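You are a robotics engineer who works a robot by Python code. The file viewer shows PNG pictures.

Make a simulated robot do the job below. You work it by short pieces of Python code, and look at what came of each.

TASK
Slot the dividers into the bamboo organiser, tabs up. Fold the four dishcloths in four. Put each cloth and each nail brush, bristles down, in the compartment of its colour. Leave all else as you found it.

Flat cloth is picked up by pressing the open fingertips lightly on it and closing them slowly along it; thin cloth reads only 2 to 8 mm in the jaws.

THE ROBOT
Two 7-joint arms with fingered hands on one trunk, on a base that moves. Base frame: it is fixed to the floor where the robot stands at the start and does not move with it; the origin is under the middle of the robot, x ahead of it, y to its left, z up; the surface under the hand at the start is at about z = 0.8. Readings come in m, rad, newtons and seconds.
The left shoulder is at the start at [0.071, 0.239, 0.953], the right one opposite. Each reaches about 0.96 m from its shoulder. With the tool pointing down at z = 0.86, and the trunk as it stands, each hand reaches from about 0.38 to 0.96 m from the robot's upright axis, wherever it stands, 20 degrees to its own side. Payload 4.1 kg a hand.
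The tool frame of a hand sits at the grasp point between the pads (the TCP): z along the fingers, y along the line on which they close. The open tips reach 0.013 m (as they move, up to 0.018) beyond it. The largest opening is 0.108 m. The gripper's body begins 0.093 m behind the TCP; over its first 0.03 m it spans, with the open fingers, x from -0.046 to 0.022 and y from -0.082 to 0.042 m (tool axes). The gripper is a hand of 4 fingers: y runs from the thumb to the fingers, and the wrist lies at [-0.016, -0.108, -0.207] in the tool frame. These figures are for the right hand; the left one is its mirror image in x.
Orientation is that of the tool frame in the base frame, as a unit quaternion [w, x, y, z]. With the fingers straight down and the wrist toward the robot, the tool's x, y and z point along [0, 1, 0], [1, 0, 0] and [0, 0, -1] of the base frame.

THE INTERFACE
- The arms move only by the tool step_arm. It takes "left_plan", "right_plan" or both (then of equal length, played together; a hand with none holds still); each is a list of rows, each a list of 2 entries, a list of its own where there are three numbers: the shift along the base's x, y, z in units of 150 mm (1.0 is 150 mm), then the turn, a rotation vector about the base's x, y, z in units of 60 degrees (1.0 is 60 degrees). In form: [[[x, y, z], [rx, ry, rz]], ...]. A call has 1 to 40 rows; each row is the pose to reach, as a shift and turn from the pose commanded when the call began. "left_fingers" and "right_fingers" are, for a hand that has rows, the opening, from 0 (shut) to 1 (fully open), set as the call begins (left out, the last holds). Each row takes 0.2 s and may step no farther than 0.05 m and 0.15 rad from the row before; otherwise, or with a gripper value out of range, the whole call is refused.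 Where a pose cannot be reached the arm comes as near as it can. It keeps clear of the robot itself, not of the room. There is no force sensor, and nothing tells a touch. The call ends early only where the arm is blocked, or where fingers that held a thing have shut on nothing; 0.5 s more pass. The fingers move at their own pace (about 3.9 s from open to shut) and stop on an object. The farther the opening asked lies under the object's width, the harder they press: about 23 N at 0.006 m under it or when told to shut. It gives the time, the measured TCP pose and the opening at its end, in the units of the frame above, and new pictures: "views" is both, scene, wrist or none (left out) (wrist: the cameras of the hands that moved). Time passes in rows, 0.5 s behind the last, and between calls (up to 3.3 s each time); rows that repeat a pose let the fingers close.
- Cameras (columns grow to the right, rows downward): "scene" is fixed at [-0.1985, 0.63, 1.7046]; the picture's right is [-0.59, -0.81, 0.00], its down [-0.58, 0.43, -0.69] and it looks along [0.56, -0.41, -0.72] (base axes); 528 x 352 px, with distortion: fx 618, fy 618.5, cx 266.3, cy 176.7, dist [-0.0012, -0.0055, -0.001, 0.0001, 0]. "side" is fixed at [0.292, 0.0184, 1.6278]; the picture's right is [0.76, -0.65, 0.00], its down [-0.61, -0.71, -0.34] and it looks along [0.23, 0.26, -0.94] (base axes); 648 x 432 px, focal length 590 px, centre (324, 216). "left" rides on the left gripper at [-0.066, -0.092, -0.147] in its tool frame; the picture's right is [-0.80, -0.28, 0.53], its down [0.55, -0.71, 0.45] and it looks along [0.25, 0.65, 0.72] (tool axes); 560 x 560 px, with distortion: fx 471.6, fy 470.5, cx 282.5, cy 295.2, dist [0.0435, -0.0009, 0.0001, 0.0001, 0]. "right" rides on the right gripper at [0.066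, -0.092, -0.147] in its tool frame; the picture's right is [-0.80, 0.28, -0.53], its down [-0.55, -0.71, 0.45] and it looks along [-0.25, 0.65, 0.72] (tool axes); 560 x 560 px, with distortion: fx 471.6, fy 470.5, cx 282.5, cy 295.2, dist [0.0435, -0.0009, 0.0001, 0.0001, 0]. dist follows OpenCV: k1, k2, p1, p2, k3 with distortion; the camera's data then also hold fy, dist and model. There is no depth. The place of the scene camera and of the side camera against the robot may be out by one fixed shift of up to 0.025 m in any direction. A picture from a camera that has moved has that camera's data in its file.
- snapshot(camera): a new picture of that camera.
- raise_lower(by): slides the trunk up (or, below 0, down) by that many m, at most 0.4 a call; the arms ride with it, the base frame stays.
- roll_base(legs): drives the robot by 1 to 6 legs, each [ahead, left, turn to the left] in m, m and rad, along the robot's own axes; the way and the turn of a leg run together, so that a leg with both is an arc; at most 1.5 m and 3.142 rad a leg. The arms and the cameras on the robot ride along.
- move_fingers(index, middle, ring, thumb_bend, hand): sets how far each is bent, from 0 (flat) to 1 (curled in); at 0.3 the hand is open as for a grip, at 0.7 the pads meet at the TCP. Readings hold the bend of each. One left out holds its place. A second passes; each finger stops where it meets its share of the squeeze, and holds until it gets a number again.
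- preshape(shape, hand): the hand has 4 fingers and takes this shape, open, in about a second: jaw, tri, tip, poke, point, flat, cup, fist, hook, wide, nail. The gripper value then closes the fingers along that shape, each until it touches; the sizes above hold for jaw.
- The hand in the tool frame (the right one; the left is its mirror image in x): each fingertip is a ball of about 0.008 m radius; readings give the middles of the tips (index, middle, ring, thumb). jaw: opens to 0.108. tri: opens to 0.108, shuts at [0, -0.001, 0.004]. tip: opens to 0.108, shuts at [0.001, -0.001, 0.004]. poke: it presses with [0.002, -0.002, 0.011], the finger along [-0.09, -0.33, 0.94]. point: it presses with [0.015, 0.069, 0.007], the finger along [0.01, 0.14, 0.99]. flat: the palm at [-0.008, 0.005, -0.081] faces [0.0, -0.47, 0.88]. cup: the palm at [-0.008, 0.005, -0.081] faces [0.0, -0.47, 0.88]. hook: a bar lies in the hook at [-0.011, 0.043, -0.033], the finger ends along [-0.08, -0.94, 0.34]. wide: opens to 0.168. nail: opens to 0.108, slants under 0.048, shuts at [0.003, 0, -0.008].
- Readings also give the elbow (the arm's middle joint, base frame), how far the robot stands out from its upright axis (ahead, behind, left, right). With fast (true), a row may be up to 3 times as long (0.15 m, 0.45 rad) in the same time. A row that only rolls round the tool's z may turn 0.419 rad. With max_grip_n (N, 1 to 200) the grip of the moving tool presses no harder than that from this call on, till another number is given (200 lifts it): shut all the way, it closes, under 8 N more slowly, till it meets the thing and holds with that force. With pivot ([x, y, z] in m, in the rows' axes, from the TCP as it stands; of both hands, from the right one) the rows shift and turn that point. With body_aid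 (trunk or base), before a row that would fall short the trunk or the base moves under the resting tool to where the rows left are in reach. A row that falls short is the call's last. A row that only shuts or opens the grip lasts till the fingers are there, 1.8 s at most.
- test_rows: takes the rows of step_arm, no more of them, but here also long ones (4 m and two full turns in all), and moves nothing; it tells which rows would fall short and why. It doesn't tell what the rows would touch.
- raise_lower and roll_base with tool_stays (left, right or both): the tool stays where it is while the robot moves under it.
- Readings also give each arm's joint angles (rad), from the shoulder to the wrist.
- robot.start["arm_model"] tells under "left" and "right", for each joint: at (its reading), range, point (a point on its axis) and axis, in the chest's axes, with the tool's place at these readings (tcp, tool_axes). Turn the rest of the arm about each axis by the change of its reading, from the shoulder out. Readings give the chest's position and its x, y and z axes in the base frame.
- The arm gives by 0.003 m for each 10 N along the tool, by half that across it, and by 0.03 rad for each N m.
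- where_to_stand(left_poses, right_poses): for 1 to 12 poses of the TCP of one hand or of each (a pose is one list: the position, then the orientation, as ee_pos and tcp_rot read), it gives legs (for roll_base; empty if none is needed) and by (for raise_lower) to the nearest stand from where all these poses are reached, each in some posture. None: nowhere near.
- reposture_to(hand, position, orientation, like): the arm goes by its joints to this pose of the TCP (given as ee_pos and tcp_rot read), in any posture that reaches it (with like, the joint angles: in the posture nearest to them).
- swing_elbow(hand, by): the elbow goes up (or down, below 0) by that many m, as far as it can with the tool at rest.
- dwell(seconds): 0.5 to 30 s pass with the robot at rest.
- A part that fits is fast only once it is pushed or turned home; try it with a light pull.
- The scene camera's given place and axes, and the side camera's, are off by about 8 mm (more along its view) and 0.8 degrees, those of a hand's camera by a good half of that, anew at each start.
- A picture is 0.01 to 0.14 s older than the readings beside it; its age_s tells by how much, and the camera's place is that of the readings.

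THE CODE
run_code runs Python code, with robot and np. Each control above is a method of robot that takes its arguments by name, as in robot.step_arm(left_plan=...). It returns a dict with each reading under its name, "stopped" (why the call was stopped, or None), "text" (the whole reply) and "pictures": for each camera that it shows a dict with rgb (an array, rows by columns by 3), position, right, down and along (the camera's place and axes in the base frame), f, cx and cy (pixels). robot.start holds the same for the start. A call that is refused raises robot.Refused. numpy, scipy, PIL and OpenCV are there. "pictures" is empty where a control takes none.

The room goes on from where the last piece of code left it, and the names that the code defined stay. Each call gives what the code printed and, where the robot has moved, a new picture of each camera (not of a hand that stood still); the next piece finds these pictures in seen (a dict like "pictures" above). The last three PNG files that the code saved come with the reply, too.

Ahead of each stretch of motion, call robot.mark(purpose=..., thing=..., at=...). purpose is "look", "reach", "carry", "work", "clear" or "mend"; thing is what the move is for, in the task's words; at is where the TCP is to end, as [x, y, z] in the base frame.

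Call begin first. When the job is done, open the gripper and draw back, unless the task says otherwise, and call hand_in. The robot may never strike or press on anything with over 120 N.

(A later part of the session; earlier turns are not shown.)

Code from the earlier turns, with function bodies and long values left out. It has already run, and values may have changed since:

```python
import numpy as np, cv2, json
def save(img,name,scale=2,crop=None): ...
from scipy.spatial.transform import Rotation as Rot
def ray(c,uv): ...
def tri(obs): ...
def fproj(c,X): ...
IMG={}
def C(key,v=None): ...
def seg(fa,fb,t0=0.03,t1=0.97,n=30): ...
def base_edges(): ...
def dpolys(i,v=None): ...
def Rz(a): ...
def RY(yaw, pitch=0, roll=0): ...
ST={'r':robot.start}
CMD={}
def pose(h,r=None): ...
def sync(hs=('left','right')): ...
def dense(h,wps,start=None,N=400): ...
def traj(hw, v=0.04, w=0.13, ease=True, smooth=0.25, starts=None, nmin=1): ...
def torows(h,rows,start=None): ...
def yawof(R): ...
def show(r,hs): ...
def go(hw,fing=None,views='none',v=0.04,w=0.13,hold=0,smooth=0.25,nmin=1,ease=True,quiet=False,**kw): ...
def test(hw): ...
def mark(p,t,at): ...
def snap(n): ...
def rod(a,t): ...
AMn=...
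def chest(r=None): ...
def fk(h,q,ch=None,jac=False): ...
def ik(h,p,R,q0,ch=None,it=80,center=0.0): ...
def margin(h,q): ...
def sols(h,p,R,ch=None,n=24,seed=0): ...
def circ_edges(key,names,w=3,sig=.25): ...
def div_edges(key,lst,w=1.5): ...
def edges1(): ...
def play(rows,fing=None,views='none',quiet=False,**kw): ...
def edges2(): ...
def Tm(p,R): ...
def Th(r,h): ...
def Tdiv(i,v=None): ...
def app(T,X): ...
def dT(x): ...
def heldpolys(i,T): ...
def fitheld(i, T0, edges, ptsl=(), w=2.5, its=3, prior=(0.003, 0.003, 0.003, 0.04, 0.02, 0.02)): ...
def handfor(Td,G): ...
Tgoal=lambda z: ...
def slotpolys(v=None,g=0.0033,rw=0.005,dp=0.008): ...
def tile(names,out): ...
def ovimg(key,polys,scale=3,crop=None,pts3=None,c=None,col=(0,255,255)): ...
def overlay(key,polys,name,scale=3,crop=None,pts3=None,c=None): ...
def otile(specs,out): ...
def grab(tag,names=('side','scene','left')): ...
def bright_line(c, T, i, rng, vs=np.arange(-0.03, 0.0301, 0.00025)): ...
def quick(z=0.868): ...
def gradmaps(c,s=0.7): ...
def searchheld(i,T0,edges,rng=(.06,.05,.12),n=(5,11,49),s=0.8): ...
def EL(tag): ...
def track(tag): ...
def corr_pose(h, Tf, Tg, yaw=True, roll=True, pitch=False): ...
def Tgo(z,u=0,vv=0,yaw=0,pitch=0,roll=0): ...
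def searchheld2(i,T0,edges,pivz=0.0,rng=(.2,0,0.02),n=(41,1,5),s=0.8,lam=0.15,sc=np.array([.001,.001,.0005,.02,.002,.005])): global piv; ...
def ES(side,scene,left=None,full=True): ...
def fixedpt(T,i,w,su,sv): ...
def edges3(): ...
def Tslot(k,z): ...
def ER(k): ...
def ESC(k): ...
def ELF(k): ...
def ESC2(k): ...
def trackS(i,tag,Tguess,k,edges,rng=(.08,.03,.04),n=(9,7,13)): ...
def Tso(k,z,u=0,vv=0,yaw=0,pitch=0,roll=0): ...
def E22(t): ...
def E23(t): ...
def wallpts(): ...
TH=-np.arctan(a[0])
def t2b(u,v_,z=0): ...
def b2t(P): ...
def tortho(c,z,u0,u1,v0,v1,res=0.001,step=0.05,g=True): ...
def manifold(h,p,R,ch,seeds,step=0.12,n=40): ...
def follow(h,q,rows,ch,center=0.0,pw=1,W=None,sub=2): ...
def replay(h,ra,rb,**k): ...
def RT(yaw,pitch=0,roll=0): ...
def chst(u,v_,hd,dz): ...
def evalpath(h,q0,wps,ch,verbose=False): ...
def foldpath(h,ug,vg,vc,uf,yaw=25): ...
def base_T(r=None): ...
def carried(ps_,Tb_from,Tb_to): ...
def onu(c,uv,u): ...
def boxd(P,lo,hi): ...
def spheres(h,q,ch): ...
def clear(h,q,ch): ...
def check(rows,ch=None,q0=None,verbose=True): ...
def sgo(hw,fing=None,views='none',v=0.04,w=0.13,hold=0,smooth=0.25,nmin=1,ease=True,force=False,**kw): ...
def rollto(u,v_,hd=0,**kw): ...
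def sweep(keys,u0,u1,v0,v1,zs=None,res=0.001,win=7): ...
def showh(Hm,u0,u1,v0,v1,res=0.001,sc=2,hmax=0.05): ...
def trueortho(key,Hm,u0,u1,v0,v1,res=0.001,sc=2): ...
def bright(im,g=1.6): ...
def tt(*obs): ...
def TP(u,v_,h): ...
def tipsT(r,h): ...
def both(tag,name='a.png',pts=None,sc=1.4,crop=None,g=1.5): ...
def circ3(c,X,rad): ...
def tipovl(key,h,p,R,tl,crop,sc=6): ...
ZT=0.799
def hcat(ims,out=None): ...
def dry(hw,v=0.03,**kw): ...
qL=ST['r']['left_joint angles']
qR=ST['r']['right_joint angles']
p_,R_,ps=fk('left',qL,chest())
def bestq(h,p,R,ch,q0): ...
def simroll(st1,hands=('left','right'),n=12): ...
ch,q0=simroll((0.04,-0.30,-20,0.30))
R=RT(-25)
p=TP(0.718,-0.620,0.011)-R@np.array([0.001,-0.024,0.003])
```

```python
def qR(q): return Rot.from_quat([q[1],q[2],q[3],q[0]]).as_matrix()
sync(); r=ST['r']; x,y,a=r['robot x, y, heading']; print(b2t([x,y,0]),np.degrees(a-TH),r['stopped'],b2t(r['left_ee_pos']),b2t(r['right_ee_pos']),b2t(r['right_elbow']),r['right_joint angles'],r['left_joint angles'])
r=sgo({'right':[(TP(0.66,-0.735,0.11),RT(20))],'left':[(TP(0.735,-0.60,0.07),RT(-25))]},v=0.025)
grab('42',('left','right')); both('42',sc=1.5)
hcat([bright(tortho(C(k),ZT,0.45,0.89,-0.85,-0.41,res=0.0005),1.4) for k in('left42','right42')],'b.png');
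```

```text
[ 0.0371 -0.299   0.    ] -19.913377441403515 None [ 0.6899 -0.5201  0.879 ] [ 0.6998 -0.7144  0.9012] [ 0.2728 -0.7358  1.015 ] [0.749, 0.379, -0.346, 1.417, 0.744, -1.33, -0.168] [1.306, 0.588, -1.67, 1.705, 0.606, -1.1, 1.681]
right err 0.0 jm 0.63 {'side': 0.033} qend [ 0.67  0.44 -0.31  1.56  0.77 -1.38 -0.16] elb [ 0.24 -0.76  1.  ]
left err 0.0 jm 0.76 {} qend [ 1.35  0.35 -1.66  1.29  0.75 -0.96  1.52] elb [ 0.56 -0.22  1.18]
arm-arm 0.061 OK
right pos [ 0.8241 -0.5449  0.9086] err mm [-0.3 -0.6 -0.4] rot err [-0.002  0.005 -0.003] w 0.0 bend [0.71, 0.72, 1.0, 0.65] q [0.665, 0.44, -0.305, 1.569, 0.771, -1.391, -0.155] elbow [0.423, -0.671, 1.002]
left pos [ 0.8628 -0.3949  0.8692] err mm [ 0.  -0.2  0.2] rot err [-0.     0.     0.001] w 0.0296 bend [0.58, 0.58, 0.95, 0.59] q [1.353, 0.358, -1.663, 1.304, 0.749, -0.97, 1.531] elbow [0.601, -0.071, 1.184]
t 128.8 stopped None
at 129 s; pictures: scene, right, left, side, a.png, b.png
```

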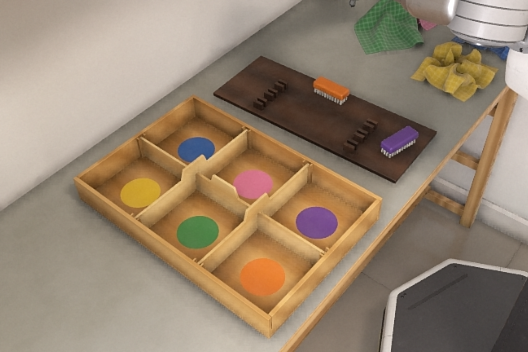

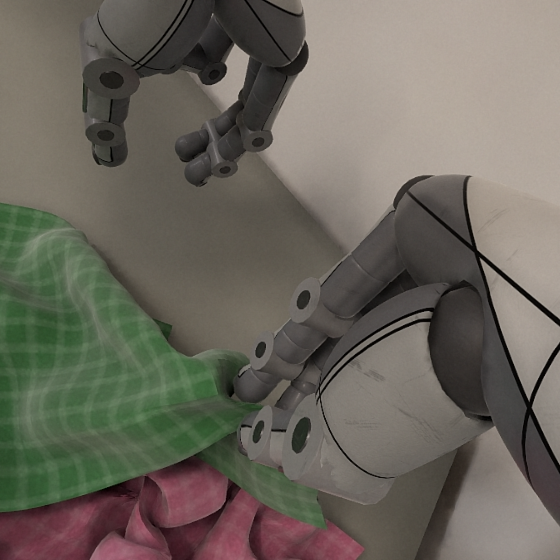

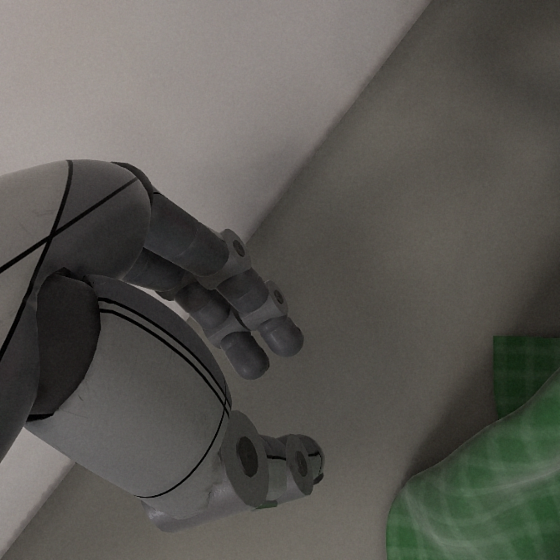

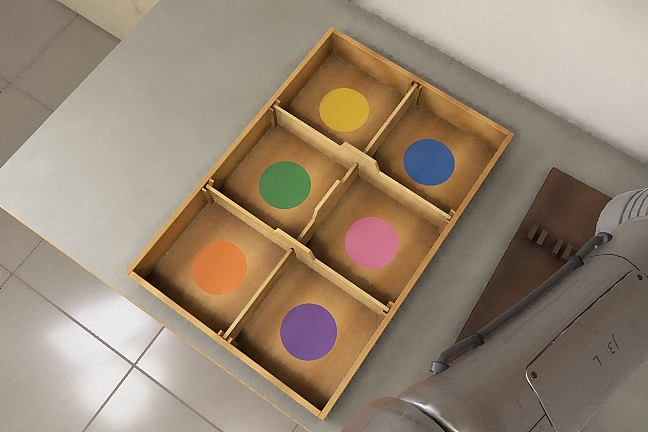

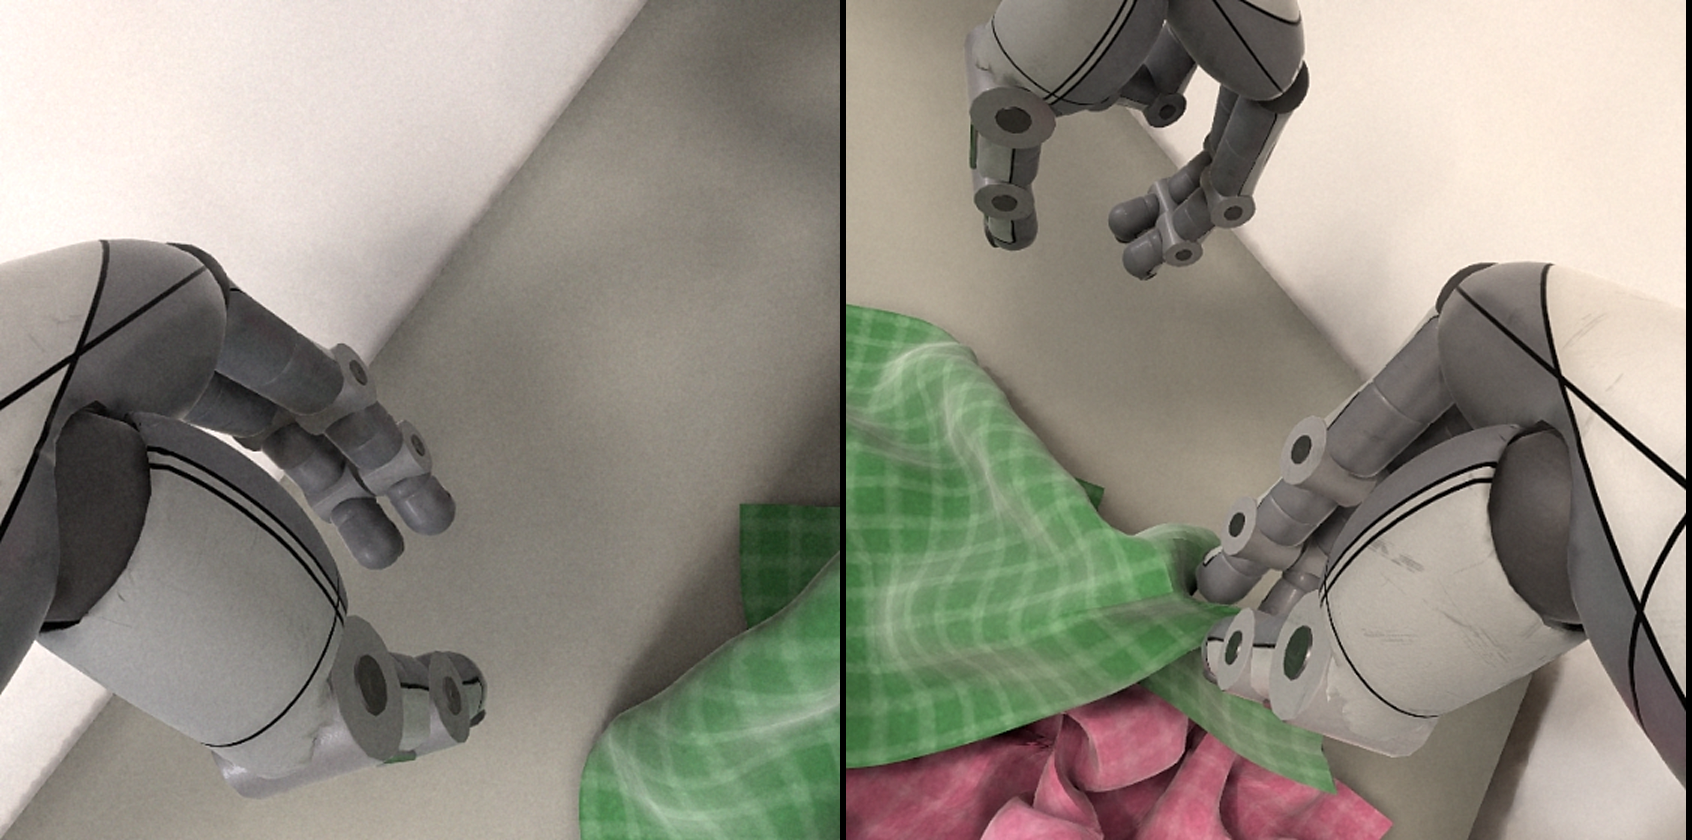

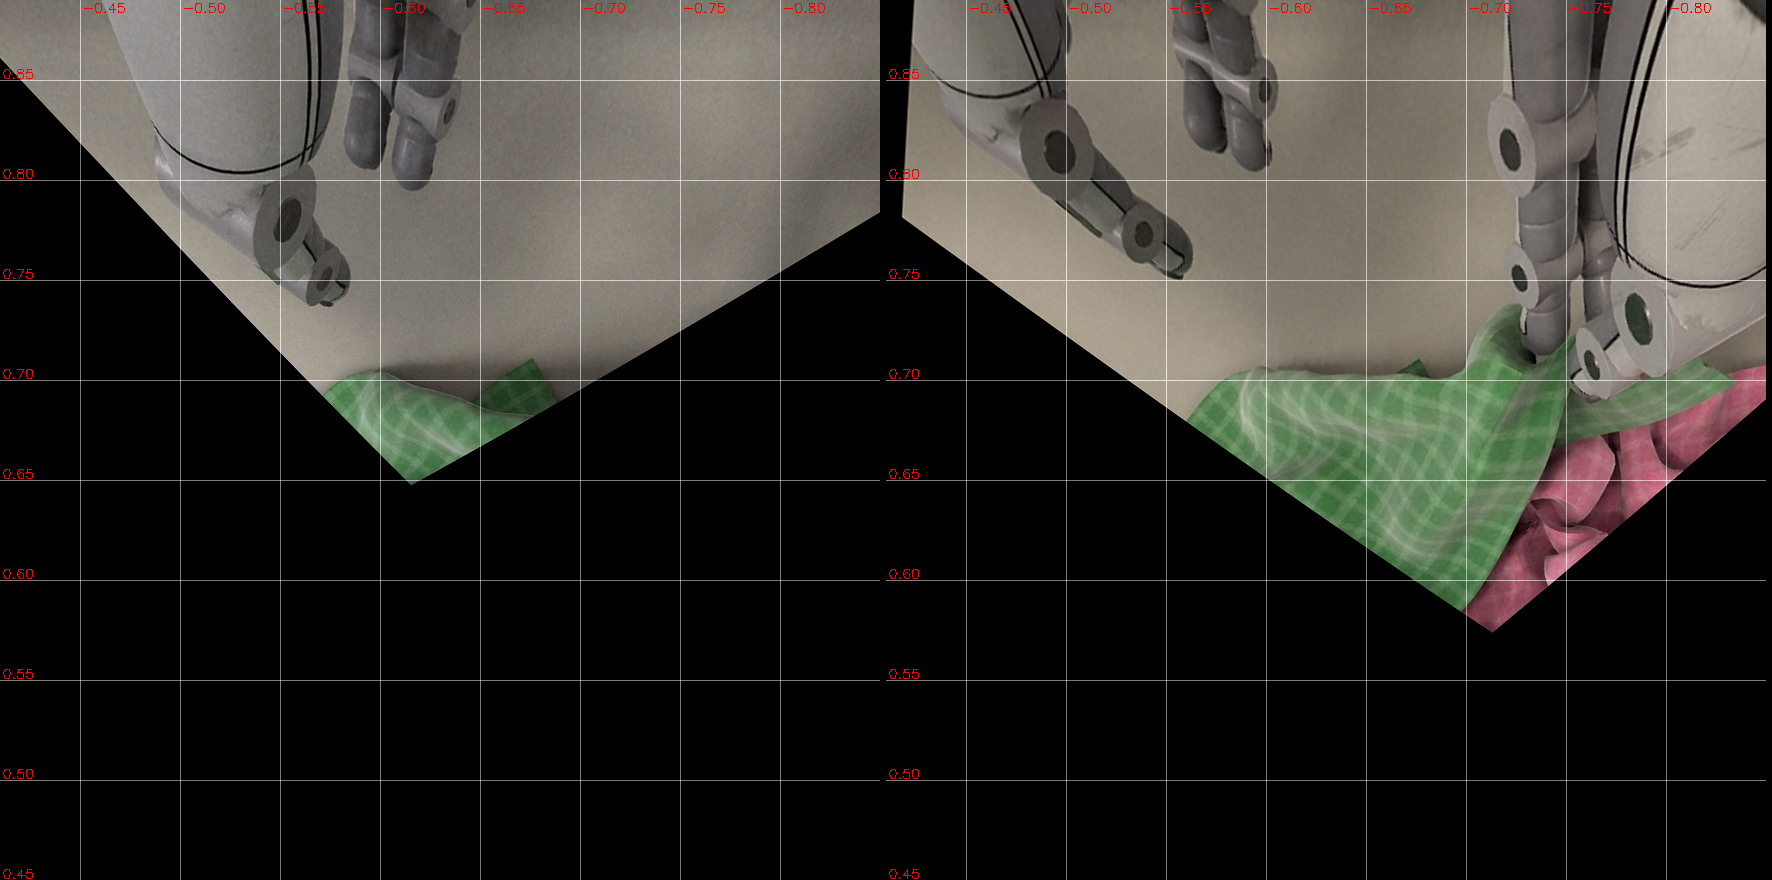

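```python
grab('42',('scene','side'))
def totool(h,X):
    p,R=pose(h); return R.T@(np.array(X)-p)
for nm,a,b in(('DIP',(279,298),(222,168)),('PIP',(237,248),(258,141)),('thumbIP',(301,464),(103,134)),('thumbMCP',(247,459),(111,79))):
    X,res=tri([(C('left42'),np.array(a,float)),(C('right42'),np.array(b,float))]); print(nm,np.round(totool('left',X),4),res)
hcat([bright(ovimg('right42',[],4.5,(70,40,290,220)),1.9),bright(tortho(C('scene42'),ZT,0.27,0.75,-0.85,-0.37,res=0.0006),1.3)],'a.png');
```

```text
DIP [-0.0179  0.0309 -0.01  ] [array([0.3, 0.4]), array([ 0.3, -0.2])]
PIP [-0.0185  0.0413 -0.0348] [array([0.2, 0.2]), array([ 0.2, -0.1])]
thumbIP [-0.007  -0.0349 -0.0159] [array([0.3, 0.8]), array([ 0.6, -0. ])]
thumbMCP [-0.0106 -0.042  -0.0518] [array([-0.7, -1.8]), array([-1.1,  0.1])]
at 129 s; pictures: a.png
```

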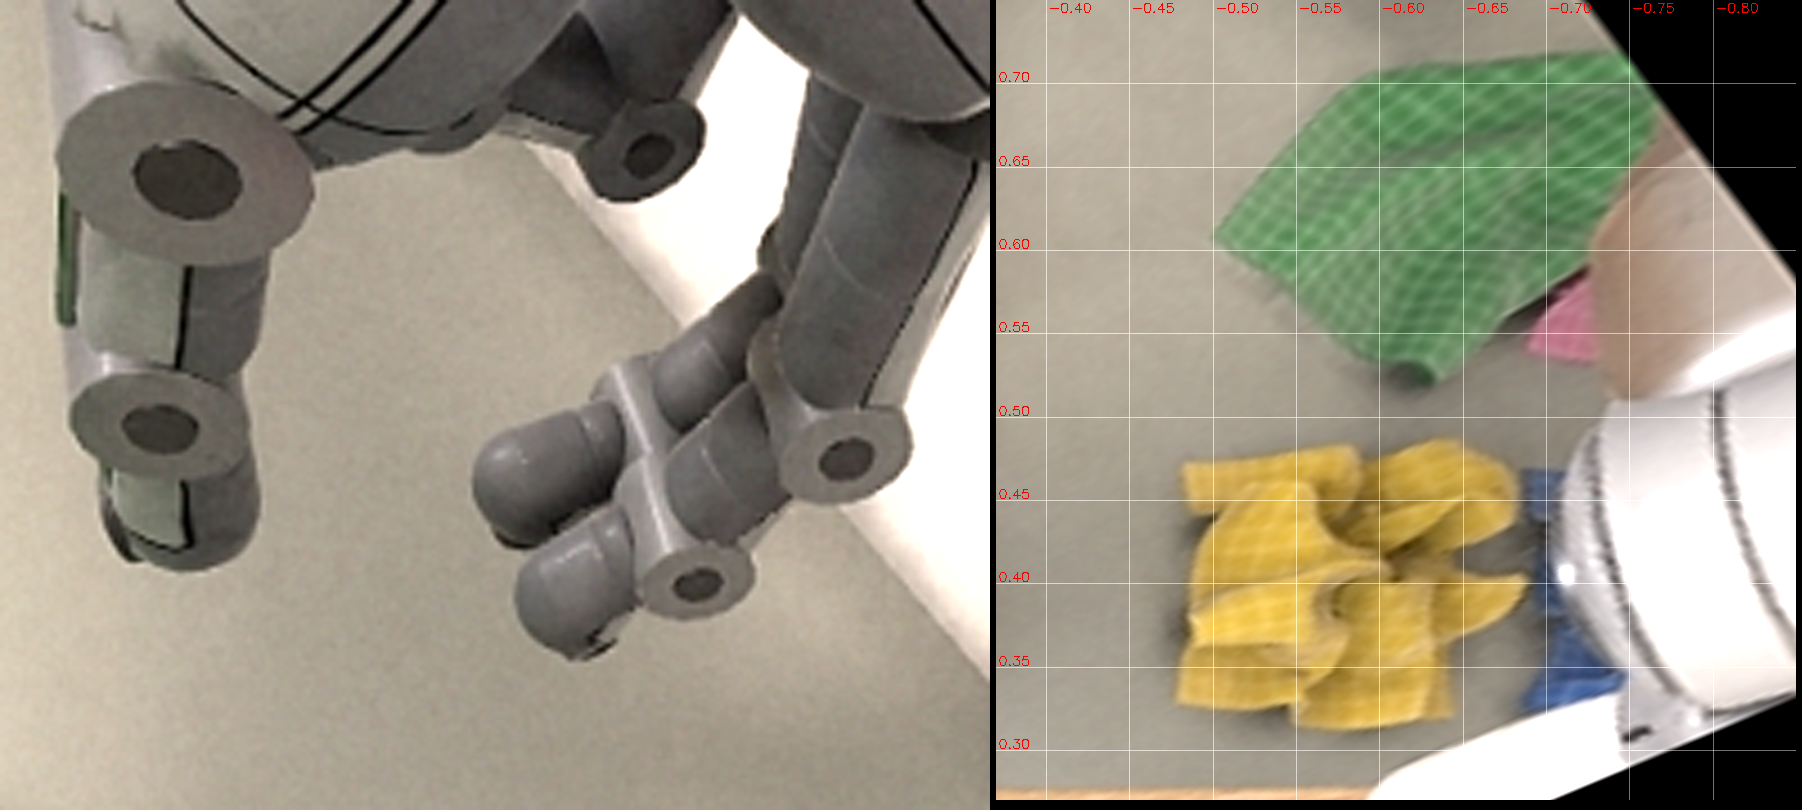

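```python
def vcam(h,p,R):
    # virtual hand camera at a TCP pose
    key=[k for k in IMG if k.startswith(h)][-1]; c=dict(C(key)); p0,R0_=pose(h)
    c['position']=p+R@(R0_.T@(c['position']-p0))
    for k in('right','down','along'): c[k]=R@R0_.T@c[k]
    return c
for Lp,LR in(((0.66,-0.44,0.08),RT(-10,0,-45)),((0.64,-0.46,0.08),RT(-15,0,-55))):
    print(np.round(fproj(vcam('left',TP(*Lp),LR),np.array([TP(0.66,-0.62,0.28),TP(0.66,-0.60,0.15),TP(0.68,-0.57,0.04),TP(0.62,-0.62,0.0)]))))
    dry({'right':[(TP(0.66,-0.63,0.28),RT(15,0,35))],'left':[(TP(*Lp),LR)]})
```

```text
[[1157. -324.]
 [ 648.  193.]
 [ 448.  341.]
 [ 545.  438.]]
right err 0.0 jm 0.33 {'side': 0.031, 'shelf': 0.074} qend [ 0.86  0.36 -0.07  1.59  1.16 -1.67  0.31] elb [ 0.31 -0.74  1.05]
left err 0.0 jm 0.62 {'table': 0.093, 'org': 0.09, 'rack': 0.046} qend [ 0.69  0.88 -1.25  1.89  0.04 -0.62  2.19] elb [0.5  0.06 1.07]
arm-arm 0.069 OK
[[ 868. -143.]
 [ 539.  203.]
 [ 366.  333.]
 [ 444.  426.]]
right err 0.0 jm 0.33 {'side': 0.031, 'shelf': 0.074} qend [ 0.86  0.36 -0.07  1.59  1.16 -1.67  0.31] elb [ 0.31 -0.74  1.05]
left err 0.0 jm 0.69 {'table': 0.079, 'org': 0.052, 'rack': 0.039} qend [ 0.56  0.81 -1.13  1.83  0.02 -0.4   2.13] elb [0.47 0.06 1.03]
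arm-arm 0.07 OK
at 129 s; pictures: none, as the robot has not moved
```

```python
mark('work','green dishcloth',TP(0.66,-0.63,0.28))
r=sgo({'right':[(TP(0.66,-0.63,0.28),RT(15,0,35))],'left':[(TP(0.64,-0.45,0.09),RT(-15,0,-50))]},v=0.03)
grab('43',('left','right','scene')); both('43',sc=1.5)
save(bright(ovimg('scene43',[],5,(320,0,510,120)),1.3),'b.png',1)
```

```text
right err 0.0 jm 0.33 {'side': 0.031, 'shelf': 0.074} qend [ 0.86  0.36 -0.07  1.59  1.16 -1.67  0.31] elb [ 0.31 -0.74  1.05]
left err 0.0 jm 0.62 {'table': 0.096, 'org': 0.081, 'rack': 0.052} qend [ 0.64  0.88 -1.2   1.9   0.06 -0.49  2.13] elb [0.48 0.06 1.06]
arm-arm 0.069 OK
right pos [ 0.7977 -0.4427  1.0784] err mm [-0.1  0.  -0.6] rot err [-0.    -0.     0.001] w 0.0 bend [0.71, 0.72, 1.0, 0.65] q [0.857, 0.347, -0.056, 1.599, 1.155, -1.689, 0.309] elbow [0.481, -0.633, 1.048]
left pos [ 0.7328 -0.2742  0.889 ] err mm [-0.2 -0.6 -0. ] rot err [-0.002  0.001  0.004] w 0.0296 bend [0.58, 0.58, 0.95, 0.59] q [0.63, 0.871, -1.189, 1.908, 0.059, -0.515, 2.122] elbow [0.449, 0.184, 1.056]
t 131.9 stopped None
at 132 s; pictures: scene, right, left, side, a.png, b.png
```

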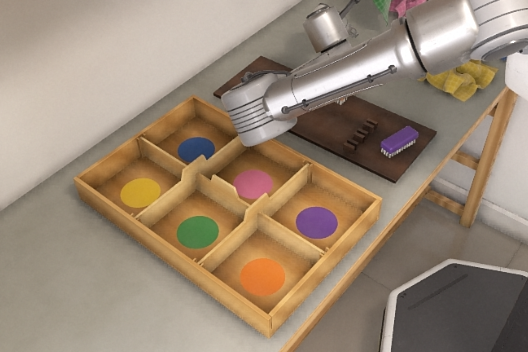

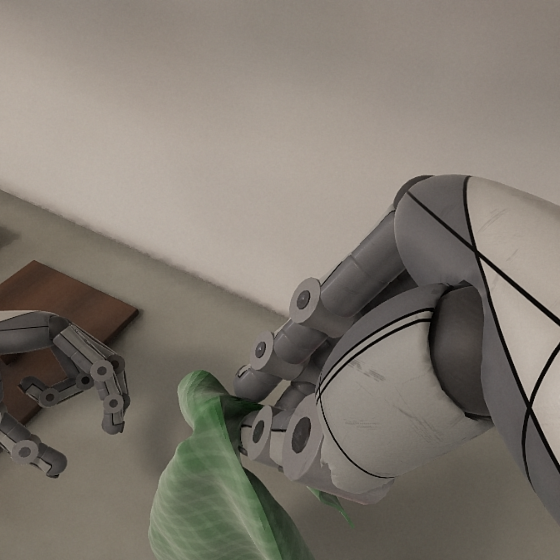

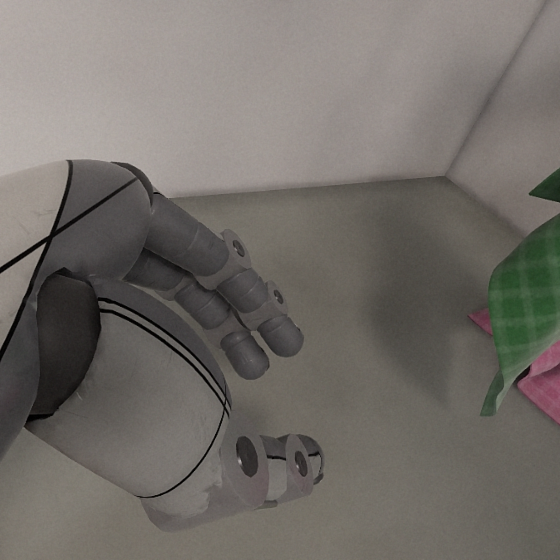

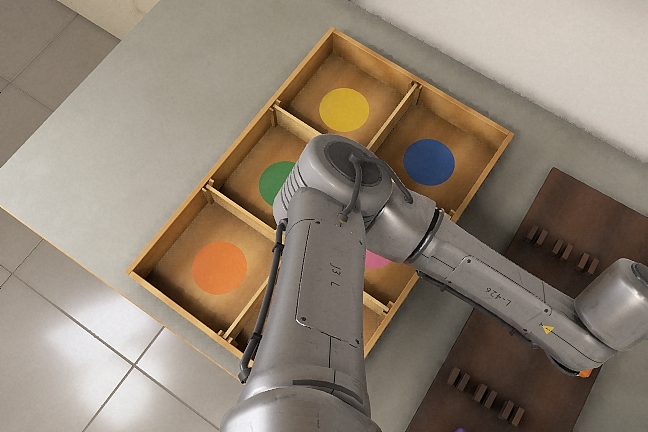

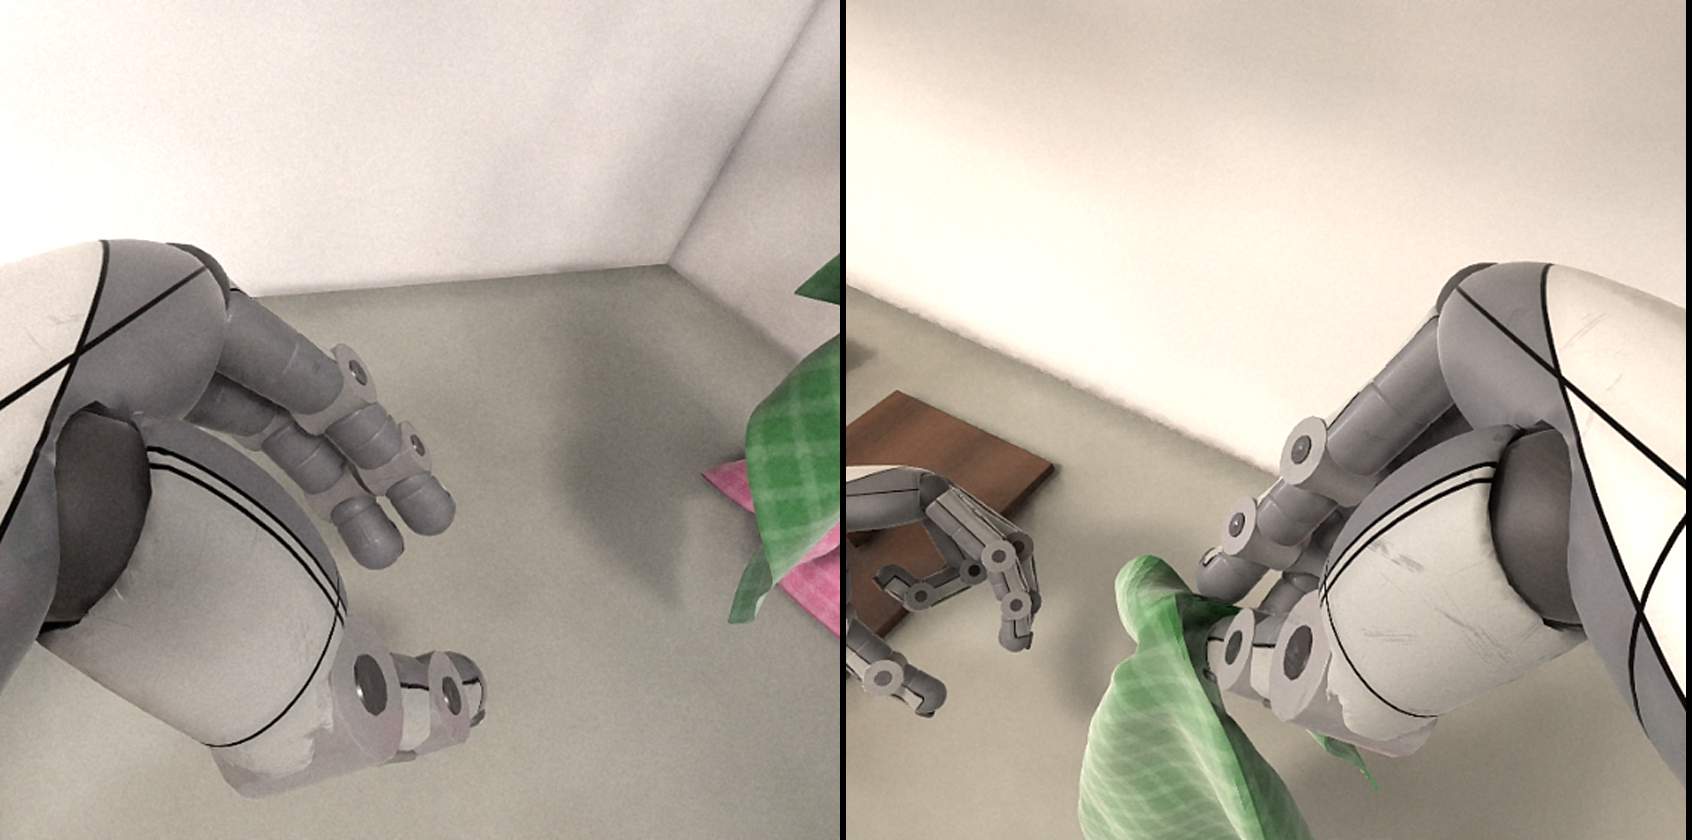

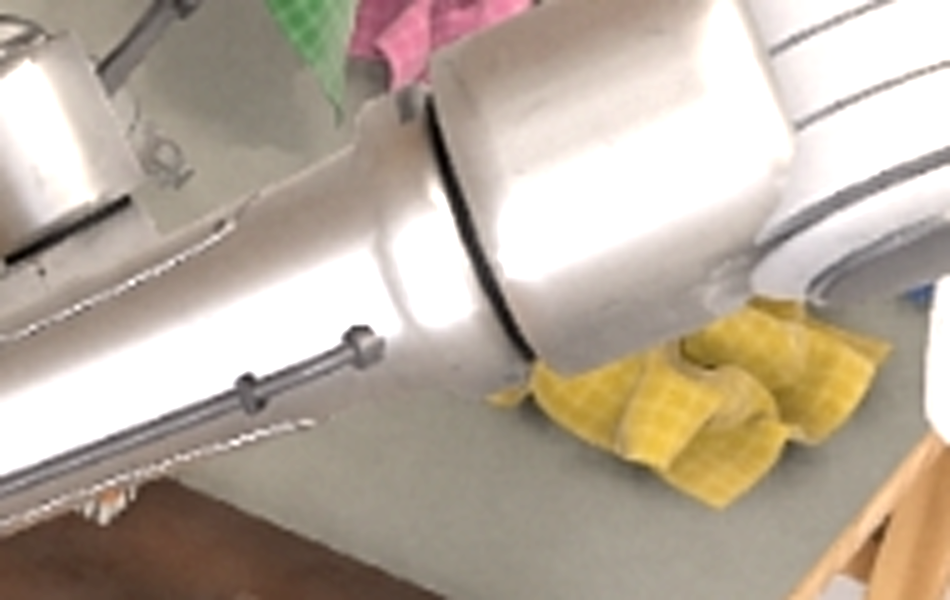

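```python
D_=tt(('left43',(483,415)),('scene43',(387.3,24.2)))
c=C('left43'); d=ray(c,np.array([530,196.])); 
for s in(0.2,0.24,0.28,0.32,0.36): 
    X=c['position']+d/np.linalg.norm(d)*s; Y=b2t(X); print(s,np.round(Y-[0,0,ZT],3),round(np.linalg.norm(X-pose('right')[0]),3),np.round(fproj(C('right43'),X[None]),0),np.round(fproj(C('scene43'),X[None]),0))
print(np.linalg.norm(TP(*D_)-pose('right')[0]))
hcat([bright(ovimg('left43',[],3,(400,130,560,440)),1.8),bright(ovimg('right43',[],4,(130,340,400,560)),1.6)],'a.png');
```

```text
[ 0.6084 -0.5925  0.0387] [array([ 1.7, -0.6]), array([-0.3,  0.3])]
0.2 [ 0.641 -0.538  0.17 ] 0.144 [[140. 446.]] [[370. -18.]]
0.24 [ 0.655 -0.573  0.157] 0.135 [[203. 464.]] [[372. -21.]]
0.28 [ 0.669 -0.608  0.144] 0.137 [[264. 482.]] [[375. -23.]]
0.32 [ 0.683 -0.644  0.132] 0.15 [[323. 500.]] [[377. -26.]]
0.36 [ 0.697 -0.679  0.119] 0.172 [[381. 517.]] [[379. -28.]]
0.24899318569665269
at 132 s; pictures: a.png
```

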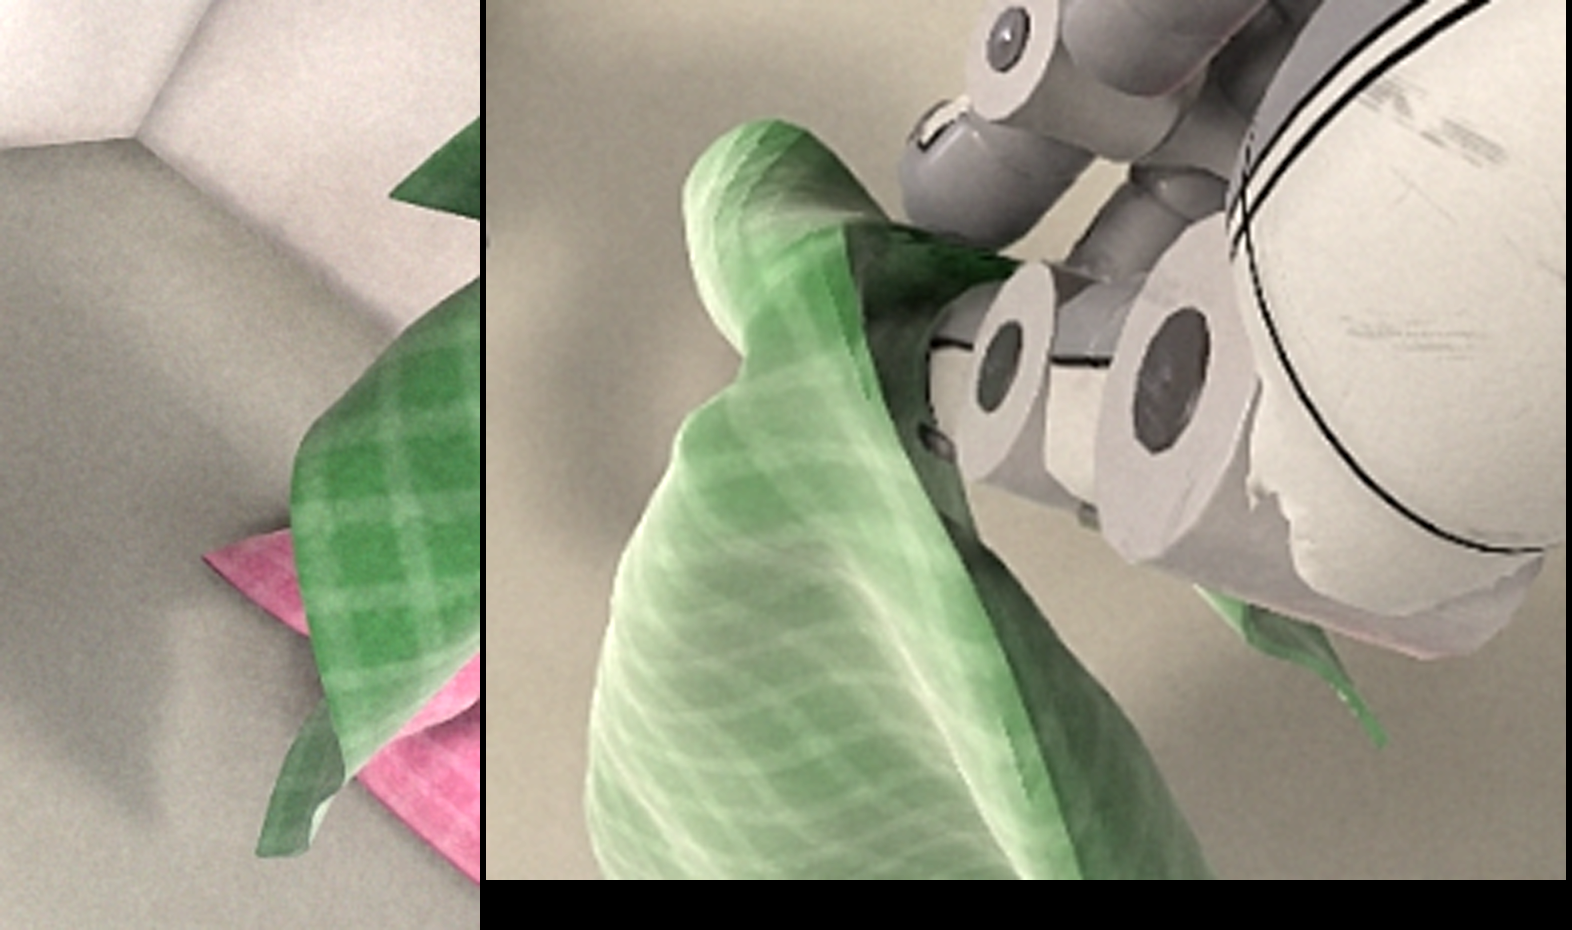

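```python
for Rp,RR in(((0.66,-0.60,0.27),RT(60,0,15)),((0.66,-0.60,0.27),RT(70,10,10))):
  for Lp,LR in(((0.64,-0.46,0.16),RT(-25,0,-55)),):
    Pts=np.array([TP(*Rp),TP(0.66,-0.575,0.13),TP(0.60,-0.62,0.03),TP(0.70,-0.60,0.2)])
    print(np.round(fproj(vcam('left',TP(*Lp),LR),Pts)).tolist(),np.round(fproj(vcam('right',TP(*Rp),RR),Pts)).tolist())
    dry({'right':[(TP(*Rp),RR)],'left':[(TP(*Lp),LR)]})
```

```text
[[554.0, 96.0], [373.0, 323.0], [401.0, 451.0], [405.0, 181.0]] [[278.0, 397.0], [206.0, 449.0], [102.0, 571.0], [309.0, 444.0]]
right err 0.0 jm 0.21 {'side': 0.035, 'shelf': 0.048} qend [ 1.08  0.38 -0.3   1.34  1.4  -1.8  -0.42] elb [ 0.35 -0.74  1.12]
left err 0.0 jm 0.58 {'table': 0.099, 'org': 0.082, 'rack': 0.054} qend [ 0.82  0.98 -1.29  1.93  0.3  -0.29  2.05] elb [0.52 0.07 1.13]
arm-arm 0.193 OK
[[554.0, 96.0], [373.0, 323.0], [401.0, 451.0], [405.0, 181.0]] [[278.0, 397.0], [178.0, 478.0], [32.0, 611.0], [291.0, 478.0]]
right err 0.0 jm 0.23 {'side': 0.035, 'shelf': 0.065} qend [ 1.04  0.38 -0.23  1.33  1.49 -1.78 -0.66] elb [ 0.35 -0.74  1.11]
left err 0.0 jm 0.58 {'table': 0.098, 'org': 0.082, 'rack': 0.054} qend [ 0.82  0.98 -1.28  1.93  0.3  -0.29  2.05] elb [0.52 0.07 1.13]
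arm-arm 0.199 OK
at 132 s; pictures: none, as the robot has not moved
```

```python
mark('reach','green dishcloth',TP(0.64,-0.46,0.16))
r=sgo({'right':[(TP(0.66,-0.60,0.27),RT(65,5,10))],'left':[(TP(0.64,-0.46,0.16),RT(-25,0,-55))]},v=0.03,hold=1)
grab('44',('left','right','scene')); both('44',sc=1.6)
```

```text
right err 0.0 jm 0.24 {'side': 0.035, 'shelf': 0.053} qend [ 1.04  0.4  -0.28  1.39  1.43 -1.76 -0.54] elb [ 0.34 -0.74  1.11]
left err 0.0 jm 0.58 {'table': 0.099, 'org': 0.082, 'rack': 0.054} qend [ 0.82  0.98 -1.28  1.93  0.3  -0.29  2.05] elb [0.52 0.07 1.13]
arm-arm 0.195 OK
right pos [ 0.7901 -0.4137  1.069 ] err mm [-0.1 -0.   0. ] rot err [ 0.002  0.002 -0.002] w 0.0 bend [0.71, 0.72, 1.0, 0.65] q [1.031, 0.405, -0.281, 1.412, 1.436, -1.756, -0.531] elbow [0.516, -0.633, 1.11]
left pos [ 0.7352 -0.2836  0.9592] err mm [-0.3 -0.3  0.2] rot err [-0.001 -0.001 -0.002] w 0.0296 bend [0.58, 0.58, 0.95, 0.59] q [0.819, 0.984, -1.278, 1.944, 0.291, -0.298, 2.051] elbow [0.482, 0.198, 1.124]
t 135.1 stopped None
at 135 s; pictures: scene, right, left, side, a.png
```

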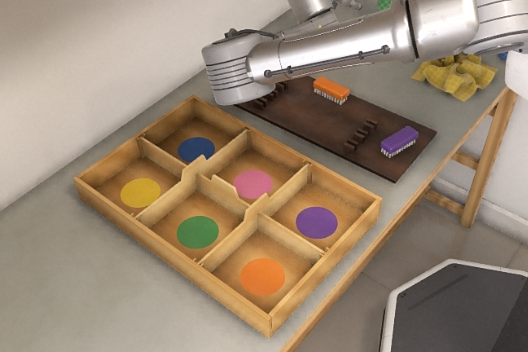

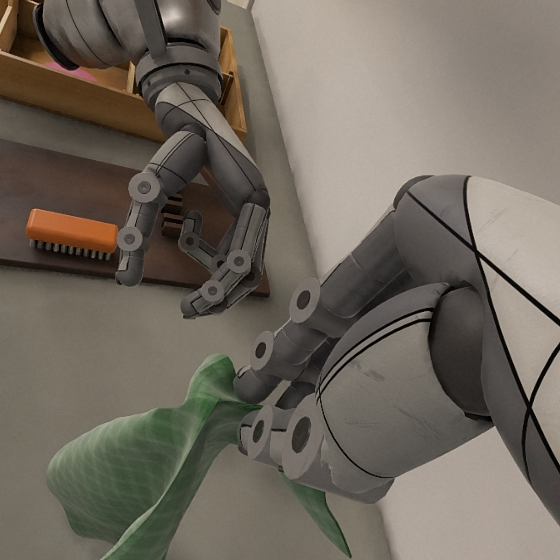

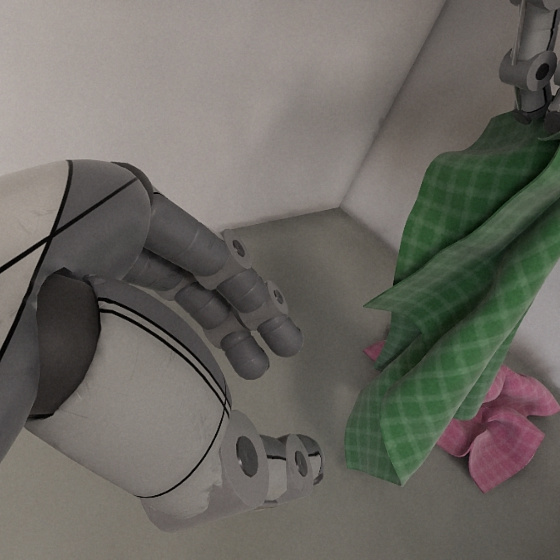

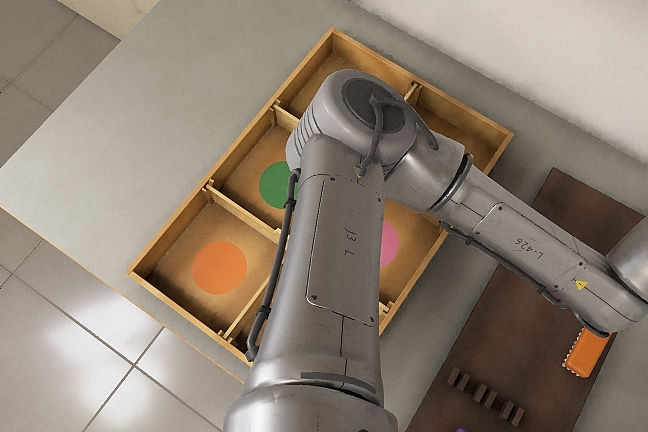

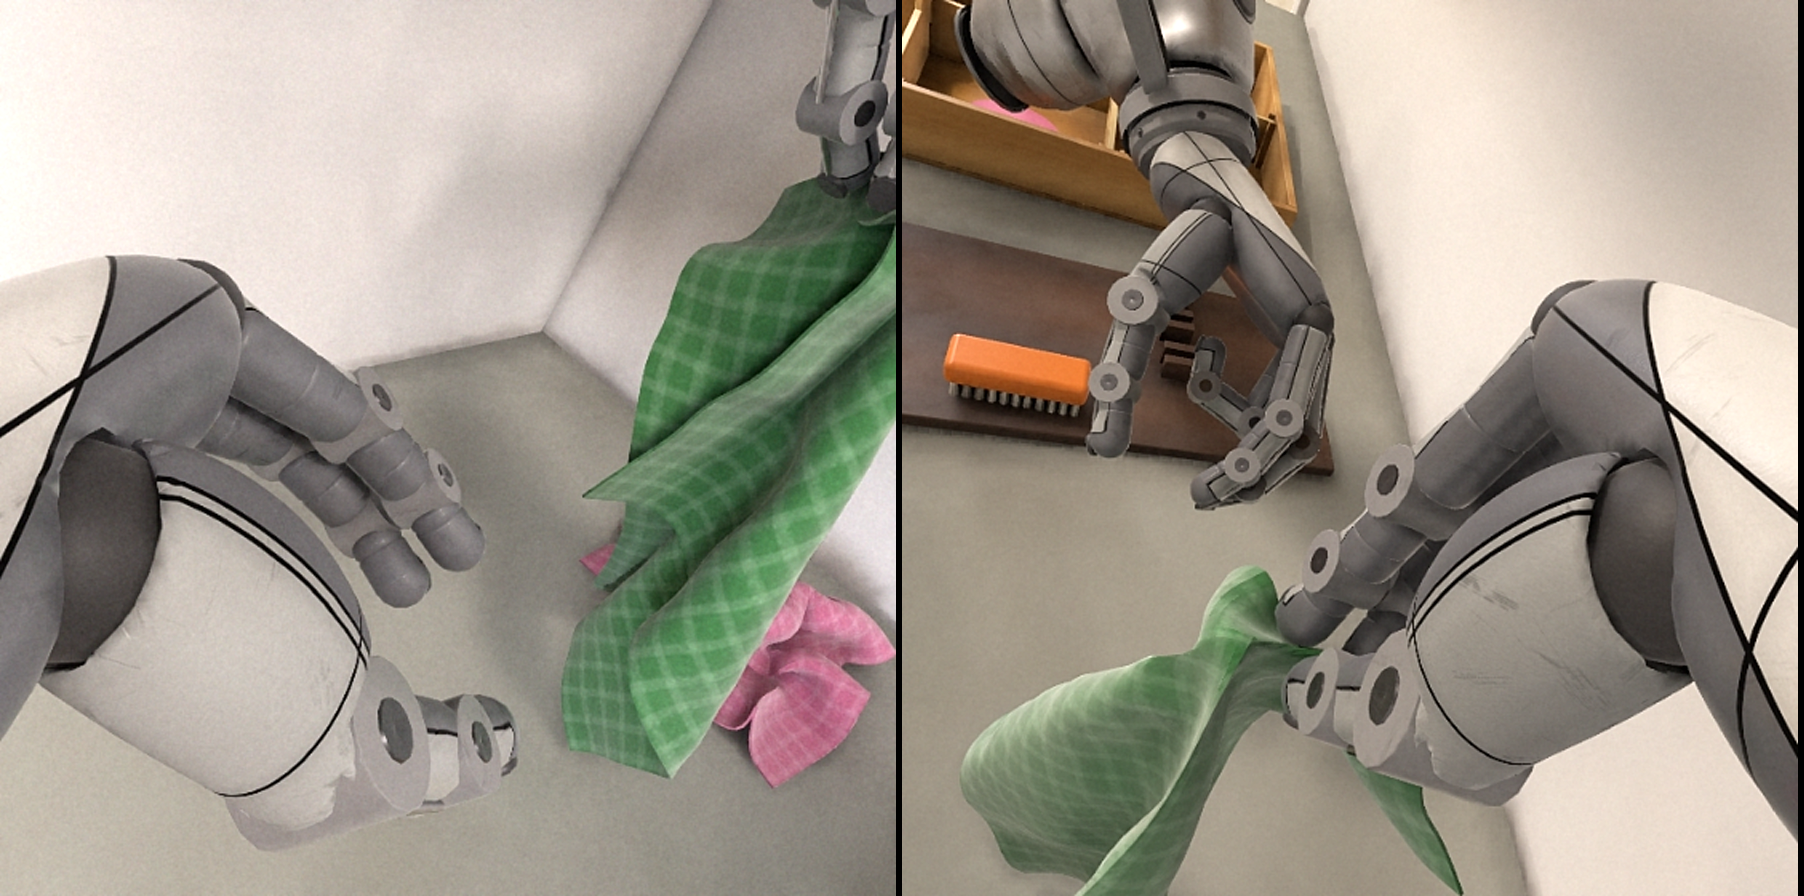

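```python
def epi(k1,uv,k2,ss=np.arange(0.12,0.45,0.03),verbose=True):
    c=C(k1); d=ray(c,np.array(uv,float)); d=d/np.linalg.norm(d); X=c['position']+ss[:,None]*d
    if verbose:
        for s,x,q in zip(ss,X,fproj(C(k2),X)): print(round(s,2),np.round(b2t(x)-[0,0,ZT],3),'dR',round(np.linalg.norm(x-pose('right')[0]),3),np.round(q))
    return X
L1=epi('left44',(364,306),'right44'); L2=epi('right44',(351,557),'left44')
a=bright(ovimg('left44',[L2],3,(320,80,560,500)),1.9); b=bright(ovimg('right44',[L1],3,(20,330,380,560)),1.6)
hcat([a,b],'a.png');
```

```text
0.12 [ 0.625 -0.444  0.23 ] dR 0.165 [163. 190.]
0.15 [ 0.633 -0.467  0.213] dR 0.147 [170. 239.]
0.18 [ 0.641 -0.491  0.196] dR 0.133 [177. 287.]
0.21 [ 0.649 -0.514  0.179] dR 0.126 [183. 334.]
0.24 [ 0.657 -0.538  0.162] dR 0.125 [190. 381.]
0.27 [ 0.665 -0.561  0.145] dR 0.131 [196. 429.]
0.3 [ 0.673 -0.585  0.129] dR 0.143 [202. 476.]
0.33 [ 0.681 -0.608  0.112] dR 0.16 [208. 523.]
0.36 [ 0.689 -0.632  0.095] dR 0.18 [214. 570.]
0.39 [ 0.697 -0.655  0.078] dR 0.203 [220. 618.]
0.42 [ 0.705 -0.679  0.061] dR 0.228 [226. 666.]
0.45 [ 0.713 -0.702  0.044] dR 0.253 [232. 714.]
0.12 [ 0.645 -0.664  0.323] dR 0.085 [717.  -2.]
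0.15 [ 0.661 -0.661  0.298] dR 0.067 [632.  42.]
0.18 [ 0.677 -0.657  0.273] dR 0.06 [563.  79.]
0.21 [ 0.693 -0.654  0.248] dR 0.067 [504. 109.]
0.24 [ 0.709 -0.65   0.223] dR 0.084 [454. 135.]
0.27 [ 0.725 -0.647  0.198] dR 0.108 [410. 157.]
0.3 [ 0.741 -0.643  0.173] dR 0.134 [372. 177.]
0.33 [ 0.757 -0.64   0.148] dR 0.161 [339. 194.]
0.36 [ 0.773 -0.636  0.122] dR 0.189 [309. 209.]
0.39 [ 0.789 -0.633  0.097] dR 0.218 [282. 223.]
0.42 [ 0.805 -0.629  0.072] dR 0.247 [257. 236.]
0.45 [ 0.821 -0.625  0.047] dR 0.276 [235. 247.]
at 135 s; pictures: a.png
```

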